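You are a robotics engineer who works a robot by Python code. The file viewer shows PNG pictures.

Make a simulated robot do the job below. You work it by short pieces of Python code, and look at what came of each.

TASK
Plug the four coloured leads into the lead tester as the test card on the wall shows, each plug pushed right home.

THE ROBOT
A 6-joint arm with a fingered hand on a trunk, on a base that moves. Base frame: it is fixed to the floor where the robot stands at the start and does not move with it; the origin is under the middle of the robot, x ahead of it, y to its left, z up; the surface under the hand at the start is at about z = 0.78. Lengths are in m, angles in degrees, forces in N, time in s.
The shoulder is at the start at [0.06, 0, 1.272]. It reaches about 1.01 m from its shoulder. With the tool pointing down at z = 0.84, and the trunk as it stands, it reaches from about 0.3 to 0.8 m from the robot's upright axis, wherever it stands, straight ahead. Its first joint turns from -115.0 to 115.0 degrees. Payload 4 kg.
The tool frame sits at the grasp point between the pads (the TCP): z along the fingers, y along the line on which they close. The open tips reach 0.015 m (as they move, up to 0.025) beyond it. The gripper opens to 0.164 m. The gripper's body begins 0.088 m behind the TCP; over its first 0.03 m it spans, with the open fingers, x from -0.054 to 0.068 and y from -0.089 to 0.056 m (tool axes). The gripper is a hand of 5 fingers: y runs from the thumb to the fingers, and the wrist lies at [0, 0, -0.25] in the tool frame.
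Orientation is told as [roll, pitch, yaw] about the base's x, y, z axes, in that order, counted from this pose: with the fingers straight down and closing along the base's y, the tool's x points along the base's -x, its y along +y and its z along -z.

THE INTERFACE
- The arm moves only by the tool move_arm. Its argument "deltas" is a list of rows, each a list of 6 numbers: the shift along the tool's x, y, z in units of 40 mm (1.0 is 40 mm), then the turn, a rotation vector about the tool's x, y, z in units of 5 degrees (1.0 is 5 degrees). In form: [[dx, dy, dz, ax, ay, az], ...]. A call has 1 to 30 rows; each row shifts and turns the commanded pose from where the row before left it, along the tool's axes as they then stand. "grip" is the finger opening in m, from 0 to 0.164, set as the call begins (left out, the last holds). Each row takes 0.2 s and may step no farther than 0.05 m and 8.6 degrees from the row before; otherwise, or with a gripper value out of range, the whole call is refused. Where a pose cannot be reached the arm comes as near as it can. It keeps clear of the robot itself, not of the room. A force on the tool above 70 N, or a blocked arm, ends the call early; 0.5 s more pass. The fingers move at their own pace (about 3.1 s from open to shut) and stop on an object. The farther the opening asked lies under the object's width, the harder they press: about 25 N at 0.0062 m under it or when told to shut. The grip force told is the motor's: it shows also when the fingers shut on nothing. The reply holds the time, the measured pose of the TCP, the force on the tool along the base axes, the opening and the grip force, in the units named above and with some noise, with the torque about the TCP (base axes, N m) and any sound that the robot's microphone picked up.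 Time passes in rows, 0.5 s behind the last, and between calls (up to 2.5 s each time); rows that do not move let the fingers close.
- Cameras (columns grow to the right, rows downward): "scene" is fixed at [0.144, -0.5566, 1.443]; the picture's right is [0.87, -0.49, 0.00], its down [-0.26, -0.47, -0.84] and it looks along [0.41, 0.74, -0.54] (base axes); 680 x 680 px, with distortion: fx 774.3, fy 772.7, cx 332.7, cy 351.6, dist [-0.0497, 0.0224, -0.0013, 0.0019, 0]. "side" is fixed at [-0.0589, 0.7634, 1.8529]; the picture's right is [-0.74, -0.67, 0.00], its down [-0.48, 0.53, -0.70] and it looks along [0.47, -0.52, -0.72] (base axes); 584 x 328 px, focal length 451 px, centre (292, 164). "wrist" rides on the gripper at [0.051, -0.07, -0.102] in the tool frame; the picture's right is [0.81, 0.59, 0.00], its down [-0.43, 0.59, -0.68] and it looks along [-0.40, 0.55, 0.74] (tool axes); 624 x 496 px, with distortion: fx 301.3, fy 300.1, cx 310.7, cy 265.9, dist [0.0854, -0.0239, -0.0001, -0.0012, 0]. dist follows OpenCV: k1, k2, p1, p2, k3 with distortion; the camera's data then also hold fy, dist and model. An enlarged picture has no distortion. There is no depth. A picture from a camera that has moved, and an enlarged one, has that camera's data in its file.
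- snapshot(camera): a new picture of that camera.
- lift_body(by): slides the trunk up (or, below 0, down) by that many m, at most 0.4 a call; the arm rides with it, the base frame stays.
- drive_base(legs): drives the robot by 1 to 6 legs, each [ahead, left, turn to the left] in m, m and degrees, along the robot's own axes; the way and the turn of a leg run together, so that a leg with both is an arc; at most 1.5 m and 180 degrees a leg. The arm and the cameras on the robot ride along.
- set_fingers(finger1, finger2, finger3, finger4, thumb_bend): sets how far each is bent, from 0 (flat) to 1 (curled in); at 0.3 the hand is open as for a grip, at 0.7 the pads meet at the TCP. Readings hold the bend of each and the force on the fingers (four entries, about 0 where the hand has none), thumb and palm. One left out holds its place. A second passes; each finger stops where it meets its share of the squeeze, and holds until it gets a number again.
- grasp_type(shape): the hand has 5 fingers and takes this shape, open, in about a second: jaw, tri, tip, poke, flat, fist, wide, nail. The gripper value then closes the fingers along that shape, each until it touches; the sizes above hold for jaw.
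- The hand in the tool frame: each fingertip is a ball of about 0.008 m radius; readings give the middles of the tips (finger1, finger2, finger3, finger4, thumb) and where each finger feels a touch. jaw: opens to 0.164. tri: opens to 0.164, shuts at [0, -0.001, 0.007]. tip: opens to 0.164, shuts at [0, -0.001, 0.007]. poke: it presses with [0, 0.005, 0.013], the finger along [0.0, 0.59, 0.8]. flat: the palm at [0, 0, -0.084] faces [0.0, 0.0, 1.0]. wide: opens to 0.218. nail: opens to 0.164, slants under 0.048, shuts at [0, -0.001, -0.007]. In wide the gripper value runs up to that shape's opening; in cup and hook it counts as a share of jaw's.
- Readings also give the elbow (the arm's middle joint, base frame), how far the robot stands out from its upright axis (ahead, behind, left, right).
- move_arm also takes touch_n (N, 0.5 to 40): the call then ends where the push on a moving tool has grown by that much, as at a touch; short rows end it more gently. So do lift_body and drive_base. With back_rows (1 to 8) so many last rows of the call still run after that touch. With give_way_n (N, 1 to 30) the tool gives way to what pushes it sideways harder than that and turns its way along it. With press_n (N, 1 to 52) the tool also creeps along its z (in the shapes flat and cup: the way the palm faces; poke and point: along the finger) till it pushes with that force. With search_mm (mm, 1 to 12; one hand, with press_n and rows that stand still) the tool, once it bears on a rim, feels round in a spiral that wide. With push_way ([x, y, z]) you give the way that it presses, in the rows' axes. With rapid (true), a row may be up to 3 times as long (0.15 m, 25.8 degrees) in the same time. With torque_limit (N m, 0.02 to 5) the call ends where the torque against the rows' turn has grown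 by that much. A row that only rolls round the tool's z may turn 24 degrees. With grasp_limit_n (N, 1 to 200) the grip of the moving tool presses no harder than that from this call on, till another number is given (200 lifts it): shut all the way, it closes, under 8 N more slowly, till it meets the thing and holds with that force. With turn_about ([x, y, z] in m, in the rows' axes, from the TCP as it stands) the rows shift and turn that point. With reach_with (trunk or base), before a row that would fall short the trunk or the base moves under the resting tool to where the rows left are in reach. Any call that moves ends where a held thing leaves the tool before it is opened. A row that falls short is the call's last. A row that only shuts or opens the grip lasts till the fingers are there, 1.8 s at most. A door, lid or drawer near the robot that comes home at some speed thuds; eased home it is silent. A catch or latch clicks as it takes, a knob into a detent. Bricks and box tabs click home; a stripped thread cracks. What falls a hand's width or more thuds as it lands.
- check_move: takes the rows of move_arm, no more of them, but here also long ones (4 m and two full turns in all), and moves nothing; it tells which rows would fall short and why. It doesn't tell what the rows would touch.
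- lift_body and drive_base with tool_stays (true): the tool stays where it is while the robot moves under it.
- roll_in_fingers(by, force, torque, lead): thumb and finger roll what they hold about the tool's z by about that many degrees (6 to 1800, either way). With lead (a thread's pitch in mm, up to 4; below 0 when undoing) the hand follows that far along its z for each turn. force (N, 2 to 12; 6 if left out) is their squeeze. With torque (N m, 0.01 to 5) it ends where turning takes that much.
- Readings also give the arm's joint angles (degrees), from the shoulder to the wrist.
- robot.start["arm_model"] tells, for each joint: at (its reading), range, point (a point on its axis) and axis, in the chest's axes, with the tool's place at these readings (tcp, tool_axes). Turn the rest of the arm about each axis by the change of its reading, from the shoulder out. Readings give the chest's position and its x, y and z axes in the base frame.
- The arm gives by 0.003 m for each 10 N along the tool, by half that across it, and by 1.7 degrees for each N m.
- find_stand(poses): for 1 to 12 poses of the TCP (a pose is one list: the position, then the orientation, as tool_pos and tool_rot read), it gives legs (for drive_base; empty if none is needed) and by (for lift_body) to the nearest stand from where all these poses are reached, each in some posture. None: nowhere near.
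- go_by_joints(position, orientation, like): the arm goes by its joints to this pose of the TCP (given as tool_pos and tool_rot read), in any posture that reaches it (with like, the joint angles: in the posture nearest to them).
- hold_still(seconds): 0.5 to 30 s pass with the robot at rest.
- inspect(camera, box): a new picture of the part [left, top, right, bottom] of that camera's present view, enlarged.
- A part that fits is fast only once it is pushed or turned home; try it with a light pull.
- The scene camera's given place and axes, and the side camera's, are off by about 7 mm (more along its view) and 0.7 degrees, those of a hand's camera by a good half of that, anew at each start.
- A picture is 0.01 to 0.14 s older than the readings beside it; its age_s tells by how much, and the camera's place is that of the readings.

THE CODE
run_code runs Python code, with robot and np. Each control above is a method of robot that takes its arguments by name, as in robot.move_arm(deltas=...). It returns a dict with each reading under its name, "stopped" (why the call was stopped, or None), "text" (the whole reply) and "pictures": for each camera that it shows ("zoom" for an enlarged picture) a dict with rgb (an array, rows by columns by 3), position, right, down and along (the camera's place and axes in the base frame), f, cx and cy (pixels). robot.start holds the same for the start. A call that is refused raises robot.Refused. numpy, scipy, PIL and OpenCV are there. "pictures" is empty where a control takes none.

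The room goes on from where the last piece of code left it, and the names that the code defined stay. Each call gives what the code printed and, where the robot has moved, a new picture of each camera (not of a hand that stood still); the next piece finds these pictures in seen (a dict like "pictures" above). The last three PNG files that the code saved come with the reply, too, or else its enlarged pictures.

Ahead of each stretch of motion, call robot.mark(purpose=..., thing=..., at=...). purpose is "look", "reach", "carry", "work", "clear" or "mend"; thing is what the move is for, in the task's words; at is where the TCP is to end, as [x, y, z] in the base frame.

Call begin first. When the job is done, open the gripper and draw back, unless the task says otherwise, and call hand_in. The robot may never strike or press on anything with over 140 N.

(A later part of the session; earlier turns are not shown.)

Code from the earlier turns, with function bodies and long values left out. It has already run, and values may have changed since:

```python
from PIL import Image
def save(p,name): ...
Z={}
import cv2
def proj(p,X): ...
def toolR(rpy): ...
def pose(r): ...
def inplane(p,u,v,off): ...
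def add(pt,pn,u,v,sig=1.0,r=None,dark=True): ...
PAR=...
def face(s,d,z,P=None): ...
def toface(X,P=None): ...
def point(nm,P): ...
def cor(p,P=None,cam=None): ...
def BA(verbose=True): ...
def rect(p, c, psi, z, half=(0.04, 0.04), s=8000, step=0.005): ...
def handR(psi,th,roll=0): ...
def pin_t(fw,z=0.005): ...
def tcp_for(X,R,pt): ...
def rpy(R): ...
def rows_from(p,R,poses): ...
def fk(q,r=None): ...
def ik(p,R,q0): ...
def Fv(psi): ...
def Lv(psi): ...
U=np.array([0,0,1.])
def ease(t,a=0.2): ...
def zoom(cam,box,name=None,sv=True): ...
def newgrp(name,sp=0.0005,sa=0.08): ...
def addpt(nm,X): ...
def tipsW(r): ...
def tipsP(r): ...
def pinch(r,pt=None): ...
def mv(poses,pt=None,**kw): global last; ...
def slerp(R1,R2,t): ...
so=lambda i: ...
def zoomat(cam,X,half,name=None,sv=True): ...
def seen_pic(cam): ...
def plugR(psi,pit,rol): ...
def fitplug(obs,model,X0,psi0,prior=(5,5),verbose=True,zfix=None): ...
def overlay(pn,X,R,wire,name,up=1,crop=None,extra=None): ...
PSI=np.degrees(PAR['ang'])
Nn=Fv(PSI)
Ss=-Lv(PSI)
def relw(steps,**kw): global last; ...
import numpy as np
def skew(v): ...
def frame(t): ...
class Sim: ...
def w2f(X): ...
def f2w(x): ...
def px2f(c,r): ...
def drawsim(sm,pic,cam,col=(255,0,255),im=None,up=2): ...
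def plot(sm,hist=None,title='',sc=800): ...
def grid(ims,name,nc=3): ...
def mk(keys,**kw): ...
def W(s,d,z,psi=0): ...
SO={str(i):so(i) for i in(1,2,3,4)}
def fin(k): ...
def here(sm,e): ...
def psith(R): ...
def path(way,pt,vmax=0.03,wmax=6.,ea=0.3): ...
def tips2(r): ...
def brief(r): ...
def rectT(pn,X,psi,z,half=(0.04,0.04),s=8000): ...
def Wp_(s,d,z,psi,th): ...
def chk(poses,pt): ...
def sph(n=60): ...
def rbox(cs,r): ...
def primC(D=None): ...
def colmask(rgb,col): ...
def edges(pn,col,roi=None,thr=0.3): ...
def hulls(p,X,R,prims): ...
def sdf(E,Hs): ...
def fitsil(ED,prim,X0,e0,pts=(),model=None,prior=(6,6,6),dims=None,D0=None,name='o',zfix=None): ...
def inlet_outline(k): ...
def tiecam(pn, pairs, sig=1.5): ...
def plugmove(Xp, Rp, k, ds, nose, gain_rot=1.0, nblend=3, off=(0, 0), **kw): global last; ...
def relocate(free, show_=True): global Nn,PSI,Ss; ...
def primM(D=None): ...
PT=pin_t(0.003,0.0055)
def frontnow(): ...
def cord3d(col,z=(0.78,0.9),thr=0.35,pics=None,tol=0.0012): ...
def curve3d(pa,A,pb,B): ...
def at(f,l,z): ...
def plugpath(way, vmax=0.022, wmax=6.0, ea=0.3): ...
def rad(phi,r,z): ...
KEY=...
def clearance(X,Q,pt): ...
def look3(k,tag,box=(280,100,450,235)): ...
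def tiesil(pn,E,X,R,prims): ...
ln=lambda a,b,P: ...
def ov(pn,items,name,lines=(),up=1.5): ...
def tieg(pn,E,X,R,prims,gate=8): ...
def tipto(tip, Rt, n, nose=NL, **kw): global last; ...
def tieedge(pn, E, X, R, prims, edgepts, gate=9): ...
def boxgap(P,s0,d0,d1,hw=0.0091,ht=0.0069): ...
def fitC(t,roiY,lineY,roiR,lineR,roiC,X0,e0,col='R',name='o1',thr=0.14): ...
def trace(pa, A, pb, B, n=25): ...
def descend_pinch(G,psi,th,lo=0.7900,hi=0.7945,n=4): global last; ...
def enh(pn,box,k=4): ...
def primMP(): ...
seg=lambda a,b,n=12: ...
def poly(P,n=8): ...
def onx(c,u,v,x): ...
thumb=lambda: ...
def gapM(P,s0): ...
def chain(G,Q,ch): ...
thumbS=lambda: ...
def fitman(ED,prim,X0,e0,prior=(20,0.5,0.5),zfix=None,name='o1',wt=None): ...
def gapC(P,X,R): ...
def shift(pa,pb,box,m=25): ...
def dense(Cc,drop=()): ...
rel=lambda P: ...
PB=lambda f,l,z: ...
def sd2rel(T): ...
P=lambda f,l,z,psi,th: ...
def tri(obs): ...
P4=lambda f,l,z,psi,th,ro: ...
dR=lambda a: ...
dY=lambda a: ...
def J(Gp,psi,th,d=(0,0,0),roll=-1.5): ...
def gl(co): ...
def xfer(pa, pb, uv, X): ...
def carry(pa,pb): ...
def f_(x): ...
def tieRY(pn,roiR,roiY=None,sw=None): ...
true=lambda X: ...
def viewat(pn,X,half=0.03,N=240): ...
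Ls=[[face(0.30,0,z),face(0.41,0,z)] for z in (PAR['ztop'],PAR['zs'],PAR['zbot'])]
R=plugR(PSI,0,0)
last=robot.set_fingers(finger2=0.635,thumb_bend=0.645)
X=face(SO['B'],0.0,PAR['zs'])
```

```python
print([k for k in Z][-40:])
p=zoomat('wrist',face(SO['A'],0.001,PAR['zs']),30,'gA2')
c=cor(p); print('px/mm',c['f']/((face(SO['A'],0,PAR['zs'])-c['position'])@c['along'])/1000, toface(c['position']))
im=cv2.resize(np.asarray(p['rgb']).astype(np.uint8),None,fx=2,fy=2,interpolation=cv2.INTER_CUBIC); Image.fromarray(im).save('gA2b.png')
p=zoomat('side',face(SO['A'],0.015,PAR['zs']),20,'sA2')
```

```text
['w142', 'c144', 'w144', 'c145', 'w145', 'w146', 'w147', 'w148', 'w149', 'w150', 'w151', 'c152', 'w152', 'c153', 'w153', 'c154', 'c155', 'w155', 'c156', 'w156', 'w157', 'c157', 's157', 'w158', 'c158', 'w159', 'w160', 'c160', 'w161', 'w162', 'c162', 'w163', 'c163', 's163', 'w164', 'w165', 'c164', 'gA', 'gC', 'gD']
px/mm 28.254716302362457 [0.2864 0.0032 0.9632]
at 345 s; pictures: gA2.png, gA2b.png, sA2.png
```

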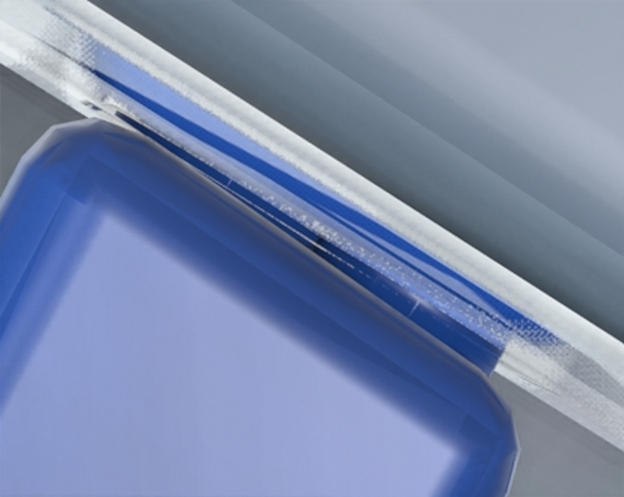

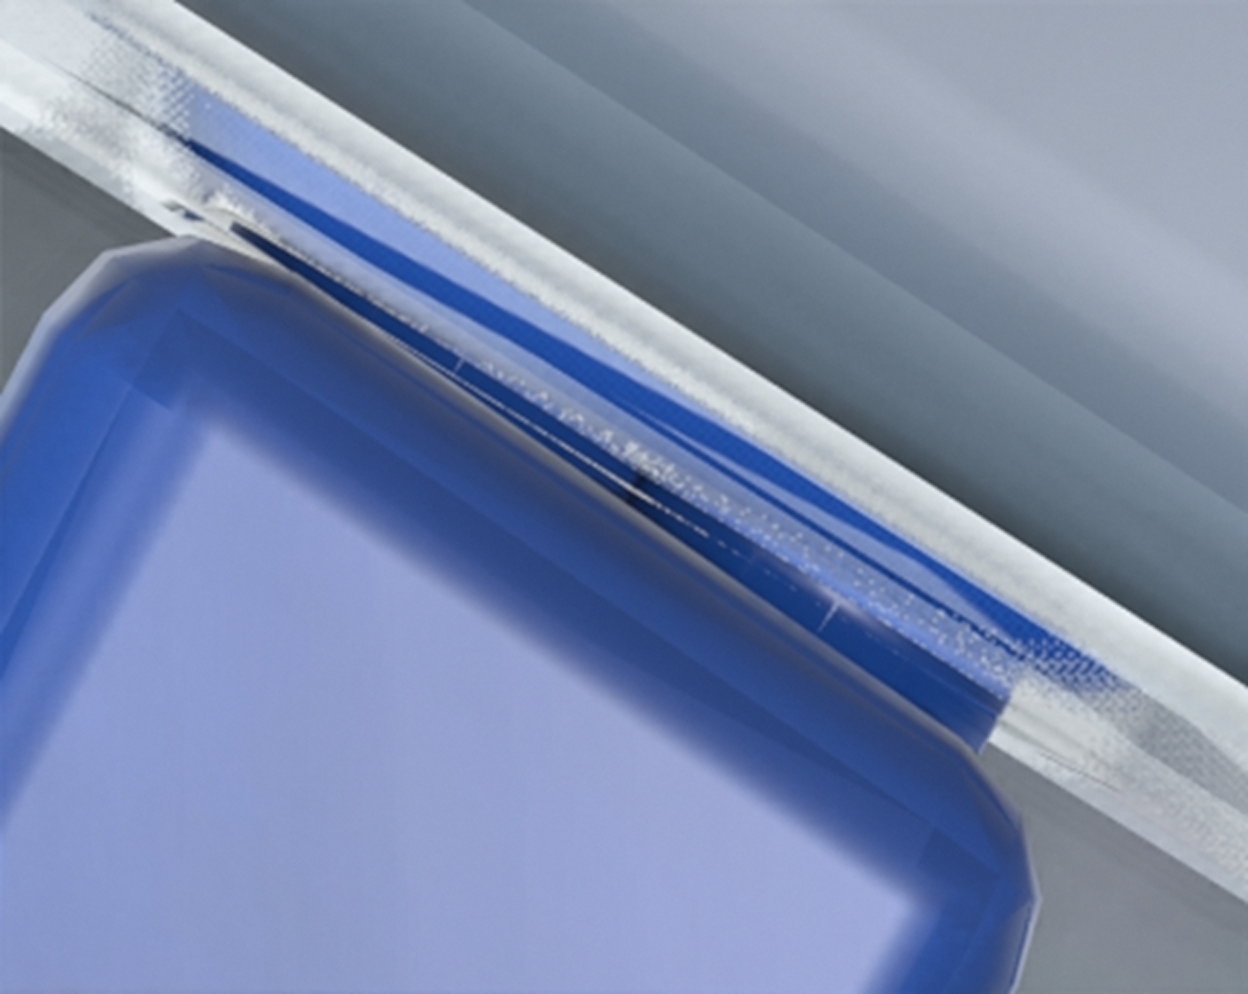

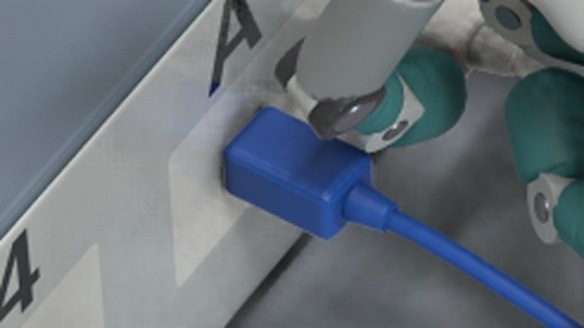

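```python
fn=relw.__code__.co_filename; print(fn, fitsil.__code__.co_filename)
import linecache,re
pre=re.sub(r'\d+.*$','',fn)
ks=[k for k in linecache.cache if k.startswith(pre)]
print(len(ks),ks[-5:])
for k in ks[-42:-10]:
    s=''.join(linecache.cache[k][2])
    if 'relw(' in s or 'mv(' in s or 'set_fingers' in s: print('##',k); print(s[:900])
```

```text
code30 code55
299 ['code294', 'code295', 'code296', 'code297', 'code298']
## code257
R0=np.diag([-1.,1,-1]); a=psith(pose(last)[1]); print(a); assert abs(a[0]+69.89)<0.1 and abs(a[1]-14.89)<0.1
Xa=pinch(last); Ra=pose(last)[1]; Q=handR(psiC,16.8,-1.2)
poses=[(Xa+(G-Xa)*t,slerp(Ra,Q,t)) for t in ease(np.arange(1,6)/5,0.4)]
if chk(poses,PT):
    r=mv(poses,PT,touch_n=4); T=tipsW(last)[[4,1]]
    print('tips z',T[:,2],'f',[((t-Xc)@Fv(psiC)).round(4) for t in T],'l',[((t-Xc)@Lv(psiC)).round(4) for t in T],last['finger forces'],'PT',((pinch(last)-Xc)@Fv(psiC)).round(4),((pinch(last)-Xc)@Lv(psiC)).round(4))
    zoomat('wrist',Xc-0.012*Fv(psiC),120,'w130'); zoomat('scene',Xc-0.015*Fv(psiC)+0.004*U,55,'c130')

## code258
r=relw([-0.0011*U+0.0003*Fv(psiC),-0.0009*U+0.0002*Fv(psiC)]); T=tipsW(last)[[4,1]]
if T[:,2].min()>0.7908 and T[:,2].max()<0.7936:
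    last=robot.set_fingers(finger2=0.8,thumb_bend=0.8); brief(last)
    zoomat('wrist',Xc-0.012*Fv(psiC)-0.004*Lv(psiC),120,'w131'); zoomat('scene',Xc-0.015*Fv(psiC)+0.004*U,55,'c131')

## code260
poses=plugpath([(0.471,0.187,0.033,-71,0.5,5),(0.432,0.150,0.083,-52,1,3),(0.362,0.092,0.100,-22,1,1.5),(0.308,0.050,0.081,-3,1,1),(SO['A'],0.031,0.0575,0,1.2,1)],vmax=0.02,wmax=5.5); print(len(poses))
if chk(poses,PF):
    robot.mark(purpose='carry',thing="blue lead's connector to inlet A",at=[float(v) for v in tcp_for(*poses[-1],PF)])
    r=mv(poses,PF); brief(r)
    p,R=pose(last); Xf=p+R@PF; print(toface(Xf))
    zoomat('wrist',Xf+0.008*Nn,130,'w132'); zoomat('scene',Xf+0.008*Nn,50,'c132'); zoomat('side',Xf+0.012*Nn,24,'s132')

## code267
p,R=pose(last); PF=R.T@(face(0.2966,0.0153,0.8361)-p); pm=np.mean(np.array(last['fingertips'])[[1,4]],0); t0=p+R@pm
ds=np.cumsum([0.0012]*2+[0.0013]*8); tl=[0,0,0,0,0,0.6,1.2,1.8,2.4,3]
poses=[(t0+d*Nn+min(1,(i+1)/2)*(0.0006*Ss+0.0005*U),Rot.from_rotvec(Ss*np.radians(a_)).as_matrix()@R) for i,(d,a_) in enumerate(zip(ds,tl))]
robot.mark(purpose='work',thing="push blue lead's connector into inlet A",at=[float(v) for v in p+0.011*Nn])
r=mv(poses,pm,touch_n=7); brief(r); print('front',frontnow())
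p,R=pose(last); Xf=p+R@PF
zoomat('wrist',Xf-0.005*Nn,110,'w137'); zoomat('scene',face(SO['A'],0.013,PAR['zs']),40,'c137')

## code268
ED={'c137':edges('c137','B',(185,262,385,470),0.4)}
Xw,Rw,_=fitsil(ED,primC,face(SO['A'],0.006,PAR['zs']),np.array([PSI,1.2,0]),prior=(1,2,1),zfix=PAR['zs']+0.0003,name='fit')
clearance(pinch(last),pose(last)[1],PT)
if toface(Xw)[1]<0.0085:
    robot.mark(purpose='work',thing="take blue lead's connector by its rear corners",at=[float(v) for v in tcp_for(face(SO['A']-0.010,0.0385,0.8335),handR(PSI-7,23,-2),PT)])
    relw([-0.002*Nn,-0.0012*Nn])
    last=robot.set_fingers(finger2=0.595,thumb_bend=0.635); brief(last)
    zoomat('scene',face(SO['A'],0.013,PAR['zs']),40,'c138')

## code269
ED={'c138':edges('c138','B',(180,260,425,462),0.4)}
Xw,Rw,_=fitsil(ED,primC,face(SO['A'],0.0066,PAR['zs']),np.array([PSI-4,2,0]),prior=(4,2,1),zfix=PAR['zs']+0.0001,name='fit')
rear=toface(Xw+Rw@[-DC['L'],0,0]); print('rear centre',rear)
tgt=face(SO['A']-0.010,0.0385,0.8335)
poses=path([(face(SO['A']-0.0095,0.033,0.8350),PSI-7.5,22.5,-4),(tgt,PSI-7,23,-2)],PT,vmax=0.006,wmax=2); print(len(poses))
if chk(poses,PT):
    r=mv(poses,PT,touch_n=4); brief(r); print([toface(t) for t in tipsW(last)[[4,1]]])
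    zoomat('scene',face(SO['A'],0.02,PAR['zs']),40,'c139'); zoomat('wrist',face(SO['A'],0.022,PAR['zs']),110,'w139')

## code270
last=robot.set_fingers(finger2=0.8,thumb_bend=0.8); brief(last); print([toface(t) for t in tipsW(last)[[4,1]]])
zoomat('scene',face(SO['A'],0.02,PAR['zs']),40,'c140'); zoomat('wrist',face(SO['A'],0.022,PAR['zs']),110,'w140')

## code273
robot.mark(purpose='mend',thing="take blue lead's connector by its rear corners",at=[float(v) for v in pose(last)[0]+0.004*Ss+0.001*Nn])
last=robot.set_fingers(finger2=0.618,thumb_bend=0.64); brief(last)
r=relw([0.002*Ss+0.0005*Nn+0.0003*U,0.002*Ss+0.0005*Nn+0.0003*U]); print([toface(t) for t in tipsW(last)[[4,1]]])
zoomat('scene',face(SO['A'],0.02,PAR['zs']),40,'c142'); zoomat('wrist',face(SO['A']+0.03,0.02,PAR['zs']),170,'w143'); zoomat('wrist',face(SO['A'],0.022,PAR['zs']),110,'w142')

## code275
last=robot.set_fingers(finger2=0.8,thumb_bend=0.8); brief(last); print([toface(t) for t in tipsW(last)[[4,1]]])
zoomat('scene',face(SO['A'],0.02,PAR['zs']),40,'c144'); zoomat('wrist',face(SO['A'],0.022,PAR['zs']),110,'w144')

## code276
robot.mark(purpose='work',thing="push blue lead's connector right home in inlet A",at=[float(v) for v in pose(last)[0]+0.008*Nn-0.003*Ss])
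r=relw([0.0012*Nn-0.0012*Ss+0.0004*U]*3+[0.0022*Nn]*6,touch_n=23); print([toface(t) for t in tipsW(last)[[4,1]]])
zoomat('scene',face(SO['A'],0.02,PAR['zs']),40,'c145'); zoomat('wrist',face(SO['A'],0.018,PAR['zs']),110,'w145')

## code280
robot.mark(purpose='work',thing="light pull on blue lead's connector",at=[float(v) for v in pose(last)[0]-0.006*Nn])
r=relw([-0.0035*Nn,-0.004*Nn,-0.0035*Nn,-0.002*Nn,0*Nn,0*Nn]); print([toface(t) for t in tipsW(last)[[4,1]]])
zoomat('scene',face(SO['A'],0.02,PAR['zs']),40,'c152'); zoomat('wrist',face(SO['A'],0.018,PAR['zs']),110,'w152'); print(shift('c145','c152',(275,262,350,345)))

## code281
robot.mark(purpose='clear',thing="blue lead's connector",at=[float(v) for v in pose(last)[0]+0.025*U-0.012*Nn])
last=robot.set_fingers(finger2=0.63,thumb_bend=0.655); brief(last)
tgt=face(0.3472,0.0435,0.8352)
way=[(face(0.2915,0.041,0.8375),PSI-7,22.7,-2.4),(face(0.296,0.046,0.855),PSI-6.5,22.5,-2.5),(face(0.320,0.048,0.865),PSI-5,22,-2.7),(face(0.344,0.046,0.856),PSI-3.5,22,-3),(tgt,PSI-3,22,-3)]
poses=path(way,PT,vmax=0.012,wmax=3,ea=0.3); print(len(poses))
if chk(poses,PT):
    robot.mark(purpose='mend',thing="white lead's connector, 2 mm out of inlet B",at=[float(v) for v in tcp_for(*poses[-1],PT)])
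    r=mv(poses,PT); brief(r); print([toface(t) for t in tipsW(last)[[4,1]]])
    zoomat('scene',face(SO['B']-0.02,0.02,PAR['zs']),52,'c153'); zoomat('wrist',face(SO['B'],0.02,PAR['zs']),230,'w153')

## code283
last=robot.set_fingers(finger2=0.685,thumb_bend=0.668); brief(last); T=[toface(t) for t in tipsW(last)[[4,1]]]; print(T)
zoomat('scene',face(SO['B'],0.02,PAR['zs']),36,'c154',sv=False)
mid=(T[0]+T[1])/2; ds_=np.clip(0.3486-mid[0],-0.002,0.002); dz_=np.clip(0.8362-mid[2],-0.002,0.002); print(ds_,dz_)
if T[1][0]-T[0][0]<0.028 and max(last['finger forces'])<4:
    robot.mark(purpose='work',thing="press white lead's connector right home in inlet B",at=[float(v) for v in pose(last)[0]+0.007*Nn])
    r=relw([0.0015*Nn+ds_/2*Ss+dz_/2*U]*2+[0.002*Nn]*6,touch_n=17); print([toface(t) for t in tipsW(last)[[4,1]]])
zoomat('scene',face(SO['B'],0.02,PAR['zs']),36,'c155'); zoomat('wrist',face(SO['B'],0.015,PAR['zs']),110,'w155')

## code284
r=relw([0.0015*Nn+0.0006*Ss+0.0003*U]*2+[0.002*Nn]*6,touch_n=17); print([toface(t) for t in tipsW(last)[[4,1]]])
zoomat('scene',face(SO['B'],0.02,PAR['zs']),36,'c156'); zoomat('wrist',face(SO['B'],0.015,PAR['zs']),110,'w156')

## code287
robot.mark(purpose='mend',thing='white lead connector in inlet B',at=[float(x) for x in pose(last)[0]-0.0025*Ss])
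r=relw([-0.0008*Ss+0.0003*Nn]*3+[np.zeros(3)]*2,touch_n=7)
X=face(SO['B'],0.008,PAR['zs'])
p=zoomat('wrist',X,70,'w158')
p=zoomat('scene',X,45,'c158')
at 345 s; pictures: none, as the robot has not moved
```

```python
print(last['fingertips'])
tgt=face(0.3432,0.0252,0.8338); Q=handR(9.4,23.5,-3.5)
p_=tcp_for(tgt,Q,PT); print([toface(p_+Q@np.array(t)) for t in np.array(last['fingertips'])[[4,1]]]); clearance(tgt,Q,PT)
Q2=handR(9.4,23.5,-6); p_=tcp_for(tgt,Q2,PT); print([toface(p_+Q2@np.array(t)) for t in np.array(last['fingertips'])[[4,1]]])
for n in ('c144','c152'): save(Z[n],n+'_.png')
save(Z['w152'],'w152_.png')
```

```text
[[-0.0198, 0.0069, -0.0464], [0.0121, 0.0231, 0.0081], [-0.0156, 0.0217, -0.0321], [-0.0263, -0.0082, -0.0324], [-0.0001, -0.0134, -0.0022]]
[array([0.3299, 0.0266, 0.8405]), array([0.3691, 0.0243, 0.8335])]
   f1pip      s 0.340 d 0.016 z 0.108  gap to tester 0.004
   f1base     s 0.337 d 0.025 z 0.158  gap to tester 0.045
   thpip      s 0.297 d 0.033 z 0.101  gap to tester 0.021
   thpip_open s 0.286 d 0.030 z 0.102  gap to tester 0.018
   thbase     s 0.293 d 0.051 z 0.143  gap to tester 0.050
   f2pip      s 0.393 d 0.036 z 0.109  gap to tester 0.024
   cam        s 0.282 d 0.003 z 0.180  gap to tester 0.056
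   f3dip      s 0.366 d 0.075 z 0.067  gap to tester 0.065
   f3pip      s 0.379 d 0.104 z 0.080  gap to tester 0.092
   f4dip      s 0.314 d 0.072 z 0.064  gap to tester 0.063
   f4pip      s 0.297 d 0.099 z 0.075  gap to tester 0.087
   thpip_wide s 0.277 d 0.028 z 0.106  gap to tester 0.016
[array([0.3296, 0.0266, 0.8399]), array([0.369 , 0.0243, 0.8347])]
at 345 s; pictures: c144_.png, c152_.png, w152_.png
```

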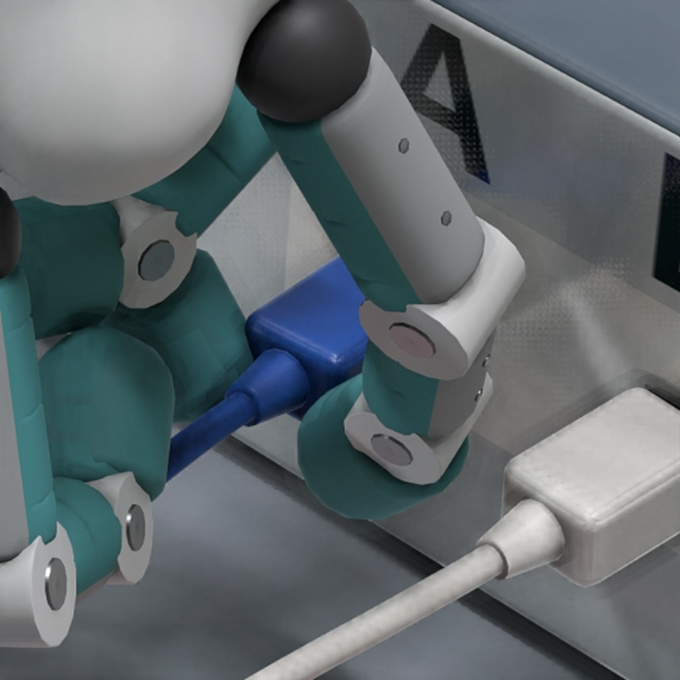

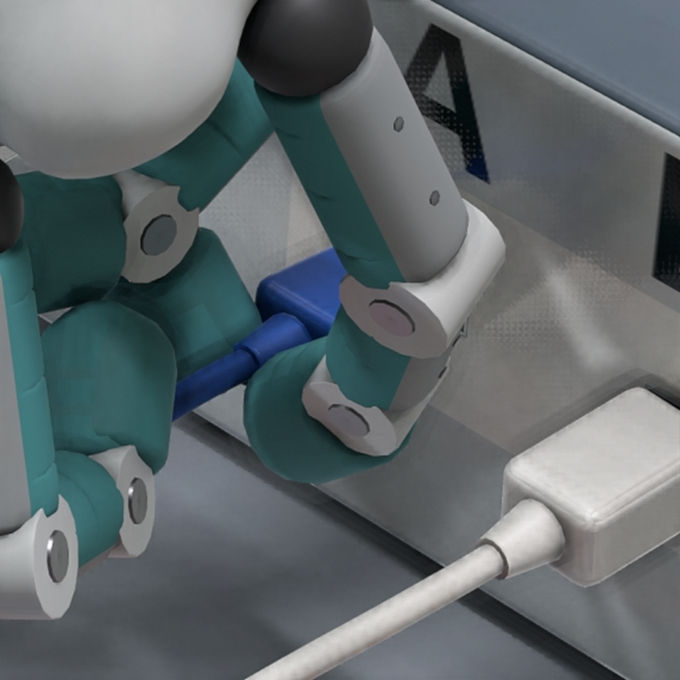

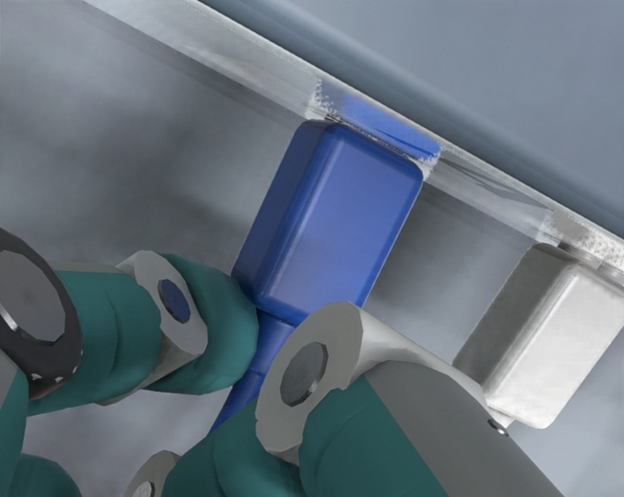

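```python
tgt=face(0.3434,0.0252,0.8336)
poses=path([(tgt,9.4,23.8,-5)],PT,vmax=0.003,wmax=1.5); print(len(poses))
if chk(poses,PT):
    robot.mark(purpose='reach',thing="white lead's connector, for a light pull",at=[float(v) for v in tcp_for(*poses[-1],PT)])
    r=mv(poses,PT,touch_n=3); brief(r); T=[toface(t) for t in tipsW(last)[[4,1]]]; print(T)
    if r['stopped'] is None and max(T[0][1],T[1][1])<0.0282 and T[0][2]<0.8418 and T[1][2]>0.832:
        last=robot.set_fingers(finger2=0.8,thumb_bend=0.8); brief(last); print([toface(t) for t in tipsW(last)[[4,1]]])
X=face(SO['B'],0.0,PAR['zs']); R=plugR(PSI,0,0)
p=zoomat('wrist',X,38,'w166')
p=zoomat('wrist',face(SO['B'],0.02,PAR['zs']),130,'w167')
p=zoomat('scene',face(SO['B'],0.008,PAR['zs']),45,'c166',False)
ov('c166',[(X,R,primC()),(face(SO['C'],0,PAR['zs']),R,primC())],'o166',lines=Ls,up=1.5)
```

```text
3
every row is in reach | joints min [12. 30. -0. 90.  7. 34. 80.] max [12. 31.  0. 92.  8. 37. 80.]
stopped stopped in row 3: the force on the tool changed by as much as was asked; the commanded pose now lies on the row's line, as far along as the tool got | pinch [0.6484 0.0357 0.8363] want [0.6504 0.0352 0.8336] | psi,th,roll [ 9.17 23.3  -4.07] | F [0.9, -2.4, 0.4] None ff [0.1, 2.1, 0.0, 0.0, 0.1, 0.0] t 346.3
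    ['touch: [-, [0.0098, 0.0115, 0.0065], -, -, -]', "joints allow a turn about the tool's z of: [90.0, -250.0]", "stopped in row 3: the force on the tool changed by as much as was asked; the commanded pose now lies on the row's line, as far along as the tool got"]
stopped stopped in row 3: the force on the tool changed by as much as was asked; the commanded pose now lies on the row's line, as far along as the tool got | sdz [0.3424 0.027  0.8363] | psi,th,roll [ 9.17 23.3  -4.07] | F [0.9, -2.4, 0.4] None M [-0.05, -0.04, -0.01] ff [0.1, 2.1, 0.0, 0.0, 0.1, 0.0] bend [1.0, 0.63, 0.75, 0.75, 0.64] t 346.3
    ['touch: [-, [0.0098, 0.0115, 0.0065], -, -, -]']
    thumb,f2 [ 0.0038 -0.0145  0.001   0.0049  0.0217  0.0085] z [0.8397 0.8359]
[array([0.3276, 0.0272, 0.8397]), array([0.3643, 0.0253, 0.8359])]
at 346 s; pictures: scene, wrist, side, w166.png, w167.png, o166.png
```

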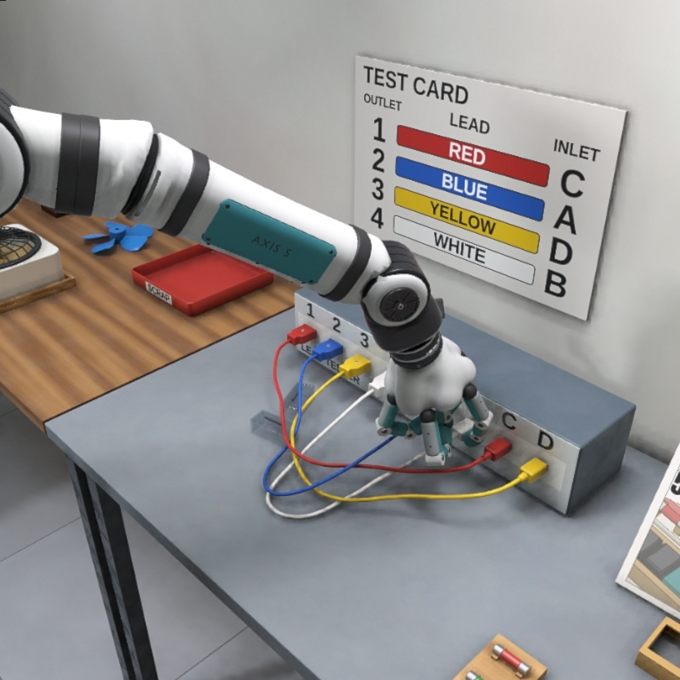

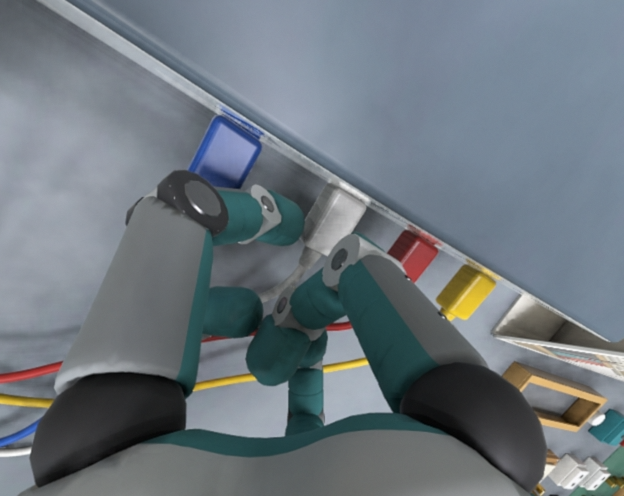

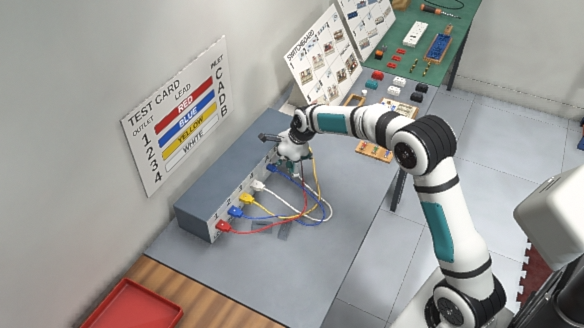

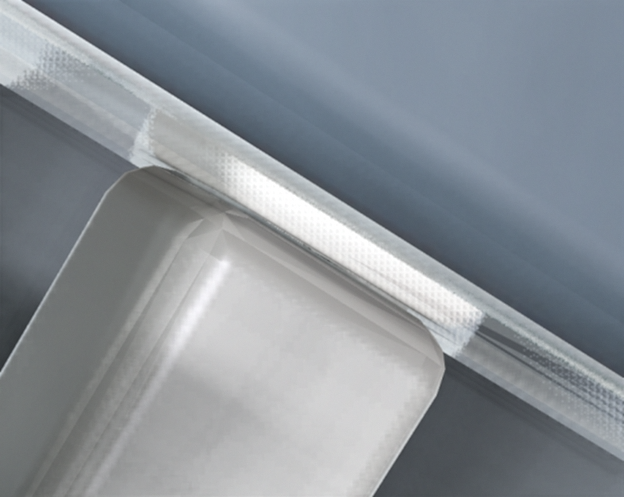

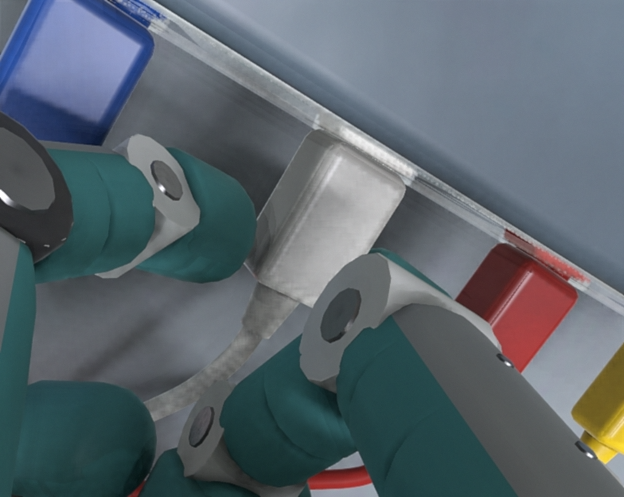

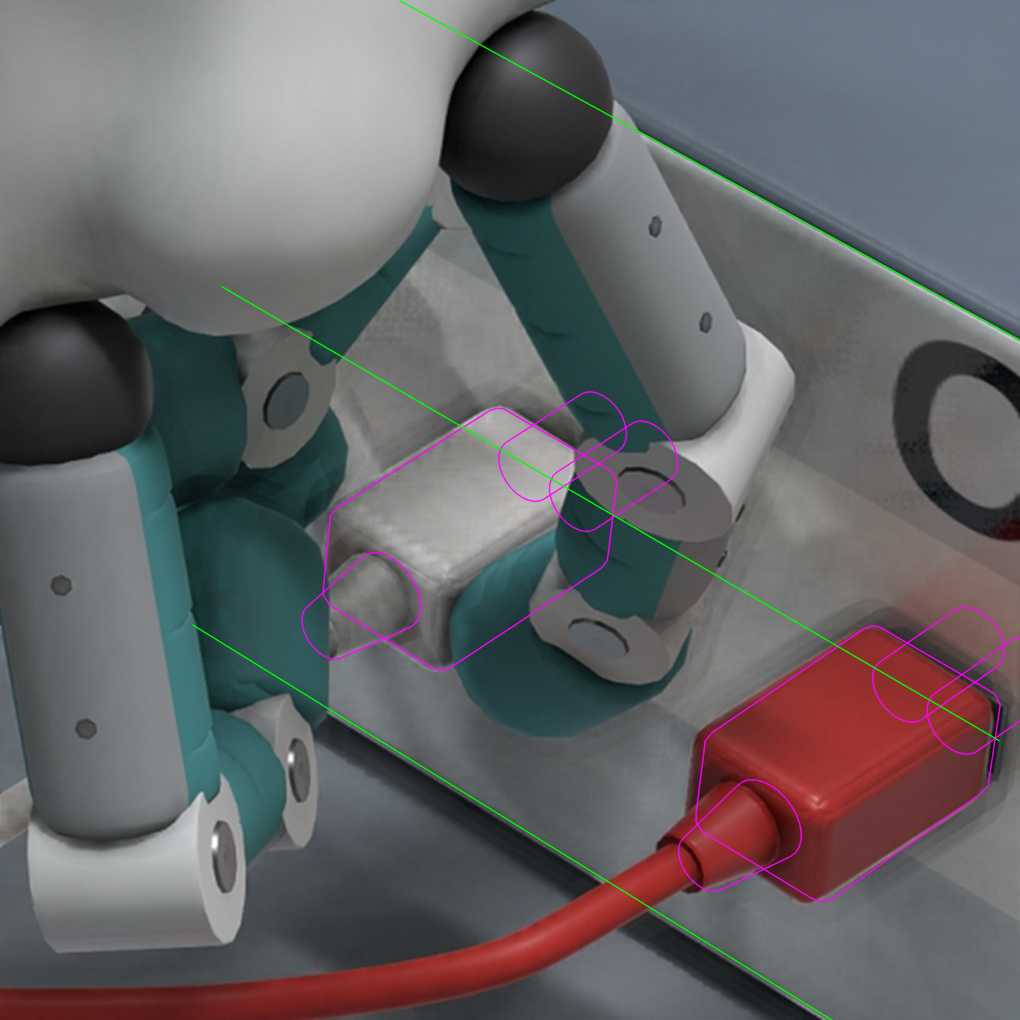

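```python
last=robot.set_fingers(finger2=0.8,thumb_bend=0.8); brief(last); print([toface(t) for t in tipsW(last)[[4,1]]])
F=np.array(last['contact_force']); print('F n,s,u',F@Nn,F@Ss,F[2])
p=zoomat('wrist',X,38,'w168')
p=zoomat('wrist',face(SO['B'],0.02,PAR['zs']),130,'w169')
p=zoomat('scene',face(SO['B'],0.008,PAR['zs']),45,'c168',False)
ov('c168',[(X,R,primC()),(face(SO['C'],0,PAR['zs']),R,primC())],'o168',lines=Ls,up=1.5)
```

```text
stopped None | sdz [0.3393 0.0261 0.8361] | psi,th,roll [ 9.25 23.54 -4.63] | F [0.5, 6.9, 0.2] [0.61, 3.07, 0.1] M [-0.09, -0.05, -0.06] ff [0.0, 8.8, 0.0, 0.1, 15.4, 0.1] bend [1.0, 0.59, 0.75, 0.75, 0.73] t 347.4
    ['touch: [-, [0.0107, 0.0201, 0.0087], -, -, [0.0019, 0.0036, 0.0024]]']
    thumb,f2 [-0.0005  0.0002  0.0002  0.0054  0.0284  0.0092] z [0.8395 0.8359]
[array([0.3389, 0.0313, 0.8395]), array([0.3679, 0.024 , 0.8359])]
F n,s,u 1.9757123738239097 -6.62997440537436 0.2
at 347 s; pictures: scene, wrist, side, w168.png, w169.png, o168.png
```

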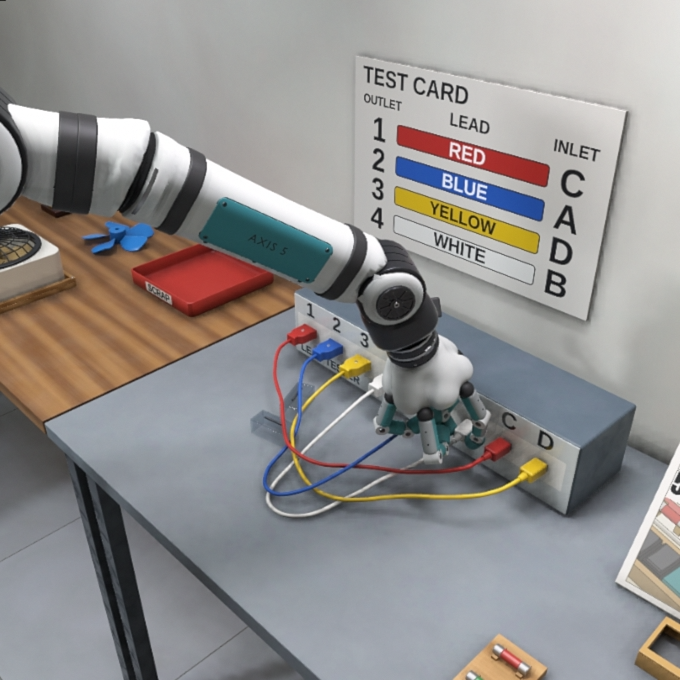

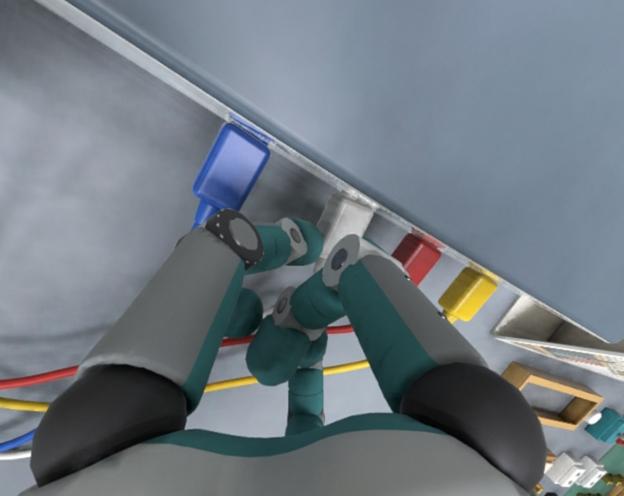

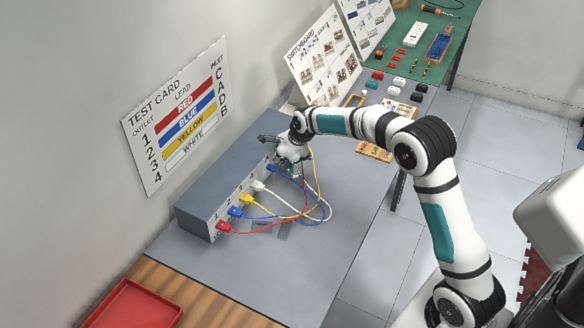

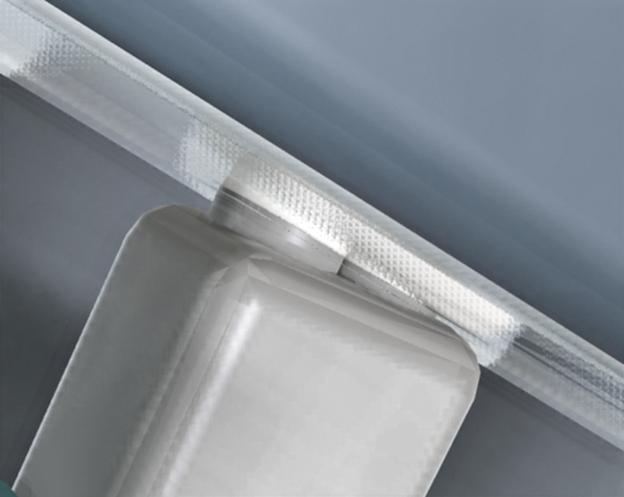

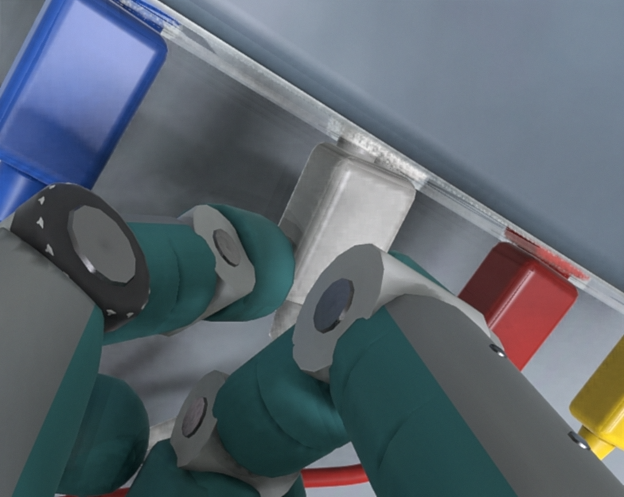

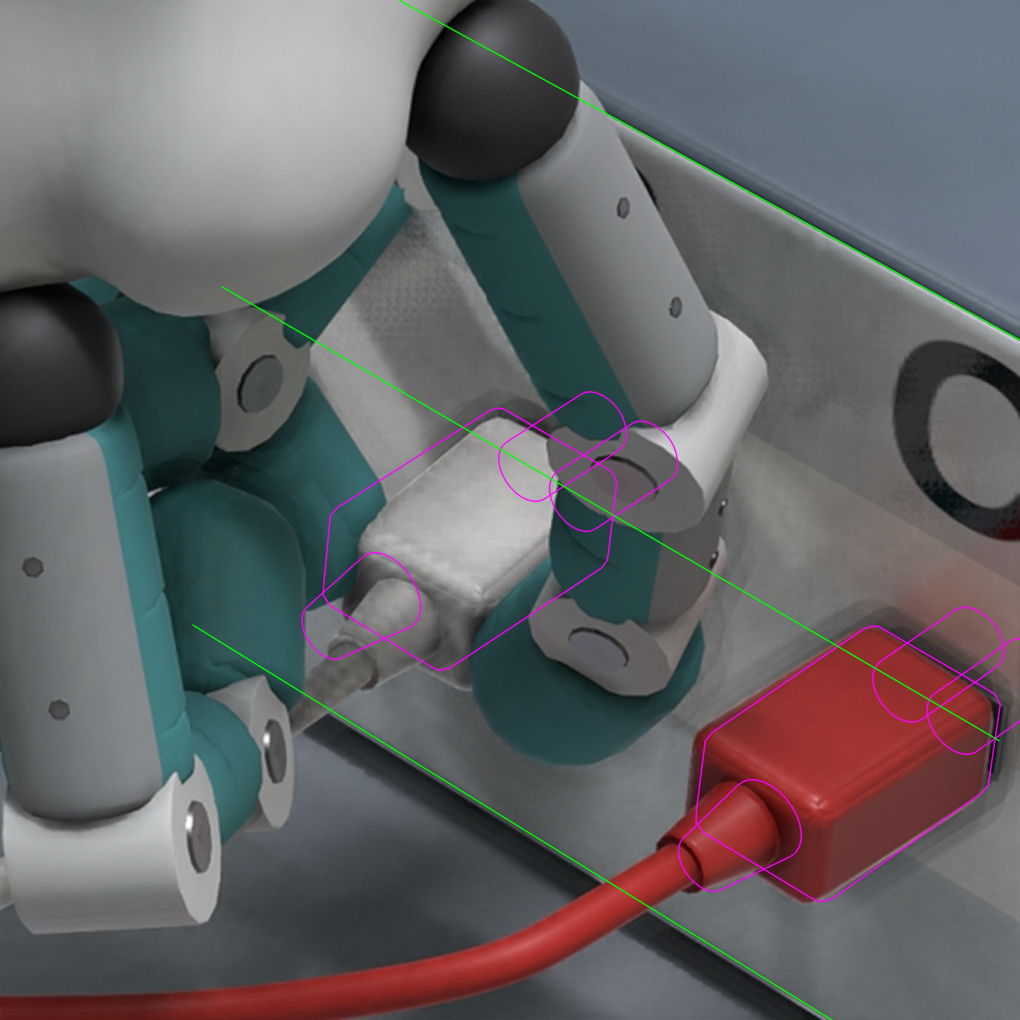

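```python
robot.mark(purpose='work',thing="press white lead's connector right home in inlet B",at=[float(v) for v in pose(last)[0]-0.004*Ss+0.002*Nn])
r=relw([-0.0016*Ss+0.0008*Nn+0.0001*U]*4+[0.0012*Nn]*2+[0*Nn]*2); print([toface(t) for t in tipsW(last)[[4,1]]])
F=np.array(last['contact_force']); print('F n,s,u',F@Nn,F@Ss,F[2])
p=zoomat('wrist',X,38,'w170')
p=zoomat('wrist',face(SO['B'],0.02,PAR['zs']),130,'w171')
p=zoomat('scene',face(SO['B'],0.008,PAR['zs']),45,'c170',False)
ov('c170',[(X,R,primC()),(face(SO['C'],0,PAR['zs']),R,primC())],'o170',lines=Ls,up=1.5)
```

```text
stopped None | sdz [0.3367 0.0239 0.8362] | psi,th,roll [ 9.09 23.29 -4.74] | F [-4.8, 1.0, -0.9] [-5.96, 1.34, 0.24] M [-0.09, -0.03, -0.14] ff [0.0, 10.4, 0.1, 0.0, 13.0, 0.1] bend [1.0, 0.57, 0.75, 0.75, 0.78] t 349.1
    ['touch: [-, [0.0113, 0.0248, 0.0096], -, -, [0.0027, 0.0081, 0.0012]]']
    thumb,f2 [-0.0005  0.0038 -0.0022  0.0037  0.0315  0.0109] z [0.8422 0.8342]
[array([0.3397, 0.0303, 0.8422]), array([0.3686, 0.0229, 0.8342])]
F n,s,u -4.471563598547396 -2.0112481160080327 -0.9
at 349 s; pictures: scene, wrist, side, w170.png, w171.png, o170.png
```

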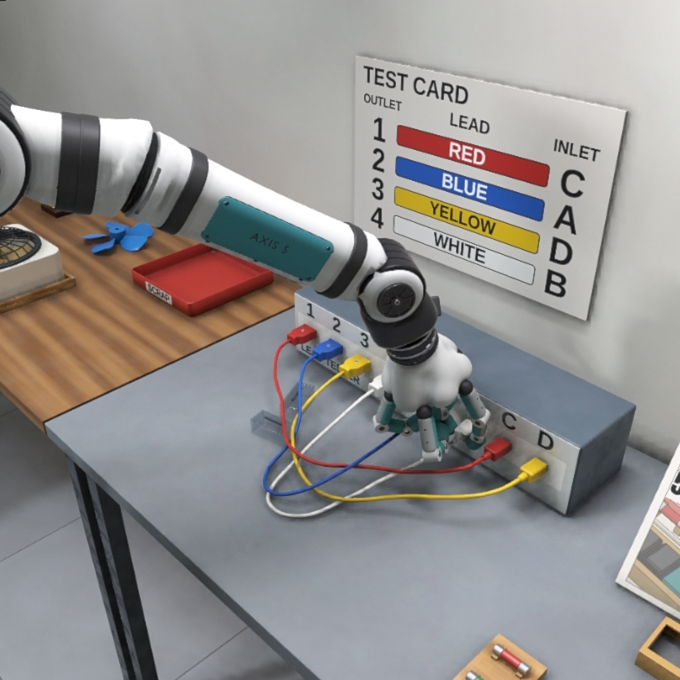

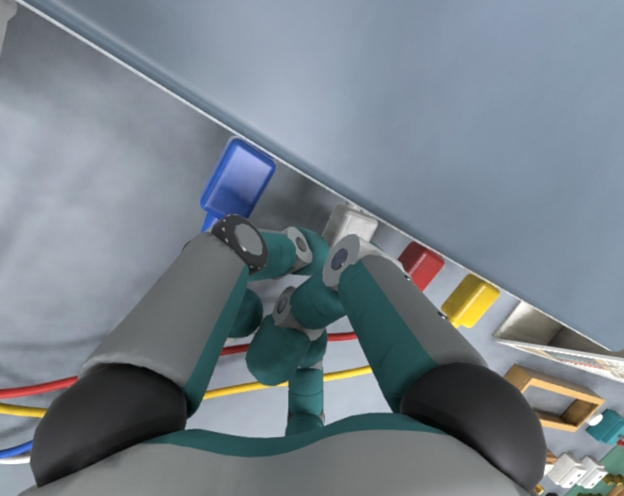

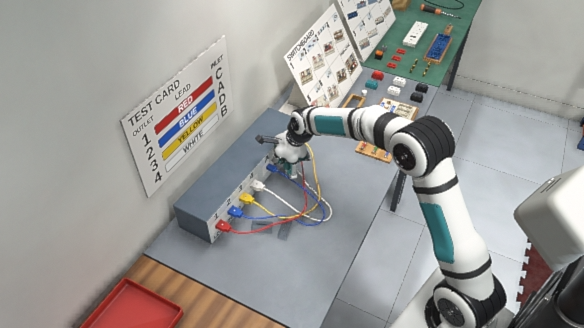

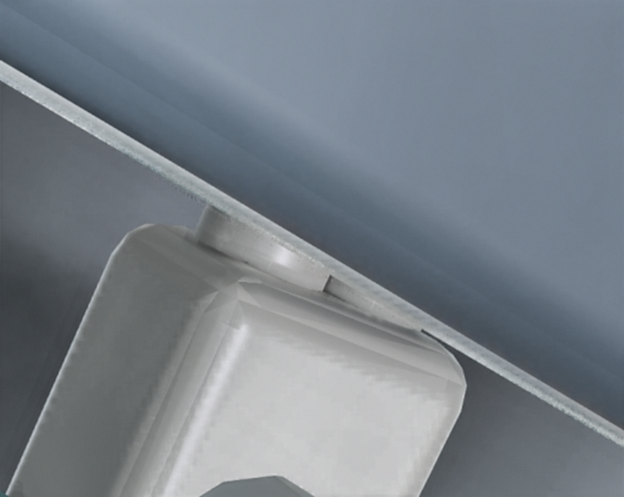

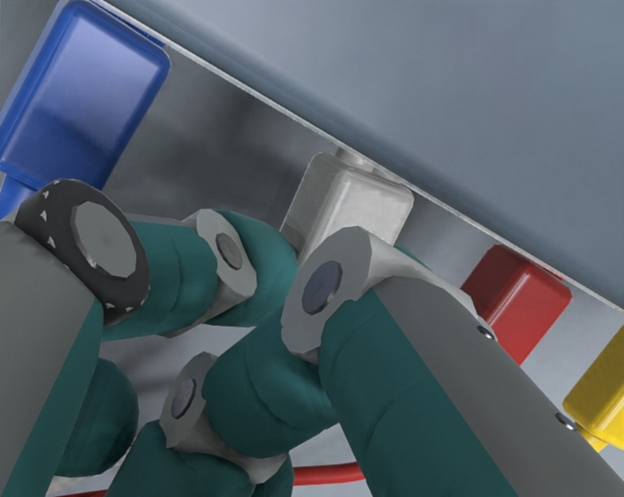

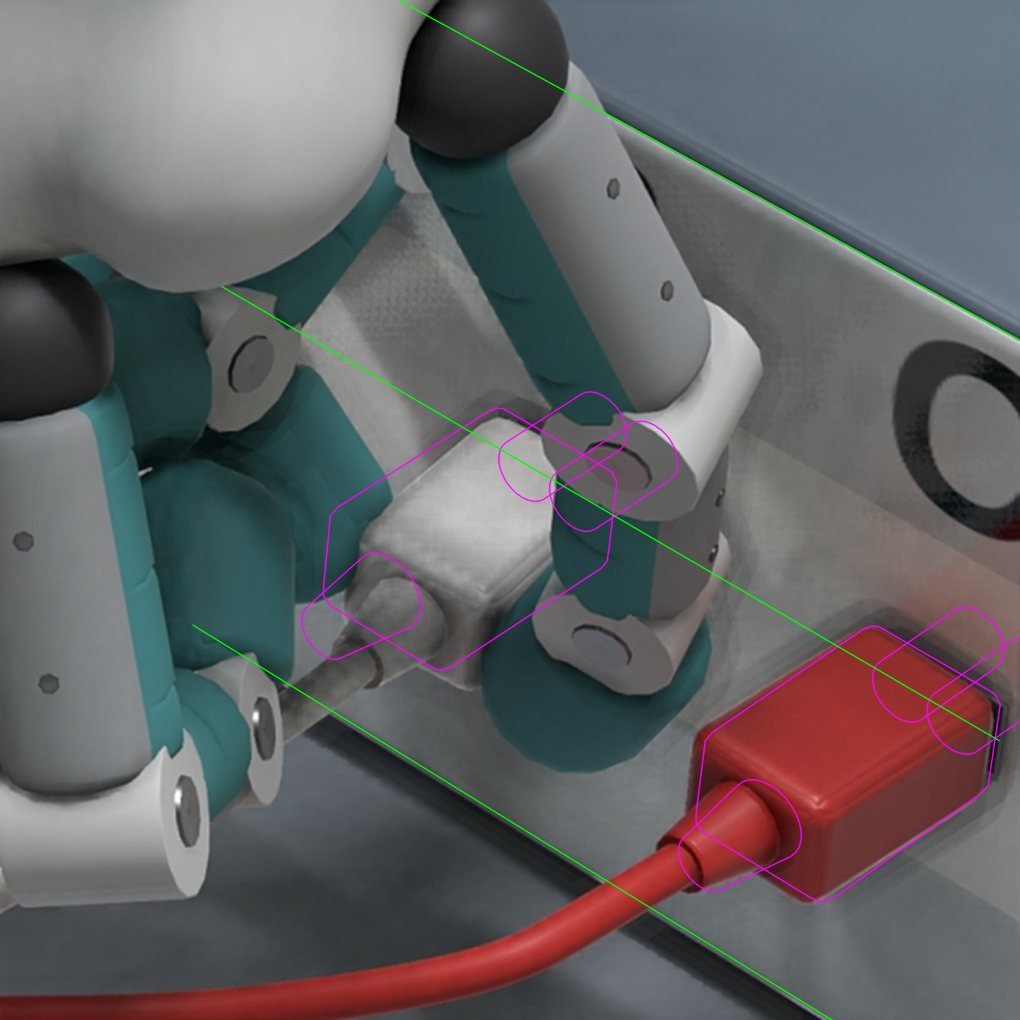

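```python
last=robot.set_fingers(thumb_bend=0.745); brief(last); print([toface(t) for t in tipsW(last)[[4,1]]])
F=np.array(last['contact_force']); print('F n,s,u',F@Nn,F@Ss,F[2])
def look(n):
    X=face(SO['B'],0.0,PAR['zs']); R=plugR(PSI,0,0)
    zoomat('wrist',X,38,'w%d'%n); zoomat('wrist',face(SO['B'],0.02,PAR['zs']),130,'w%db'%n)
    zoomat('scene',face(SO['B'],0.008,PAR['zs']),45,'c%d'%n,False)
    ov('c%d'%n,[(X,R,primC()),(face(SO['C'],0,PAR['zs']),R,primC())],'o%d'%n,up=1.5)
look(172)
```

```text
stopped None | sdz [0.3364 0.0214 0.8363] | psi,th,roll [ 9.43 23.23 -4.62] | F [0.0, -0.7, 0.0] [-1.42, -0.67, 0.44] M [-0.03, 0.02, 0.01] ff [0.0, 0.0, 0.0, 0.0, 0.0, 0.0] bend [1.0, 0.57, 0.75, 0.75, 0.75] t 350.2
    thumb,f2 [ 0.0012 -0.0023  0.0043  0.0037  0.0315  0.0109] z [0.8365 0.8342]
[array([0.3339, 0.0235, 0.8365]), array([0.3683, 0.0203, 0.8342])]
F n,s,u -0.1509026269053167 0.6835410720601028 0.0
at 350 s; pictures: scene, wrist, side, w172.png, w172b.png, o172.png
```

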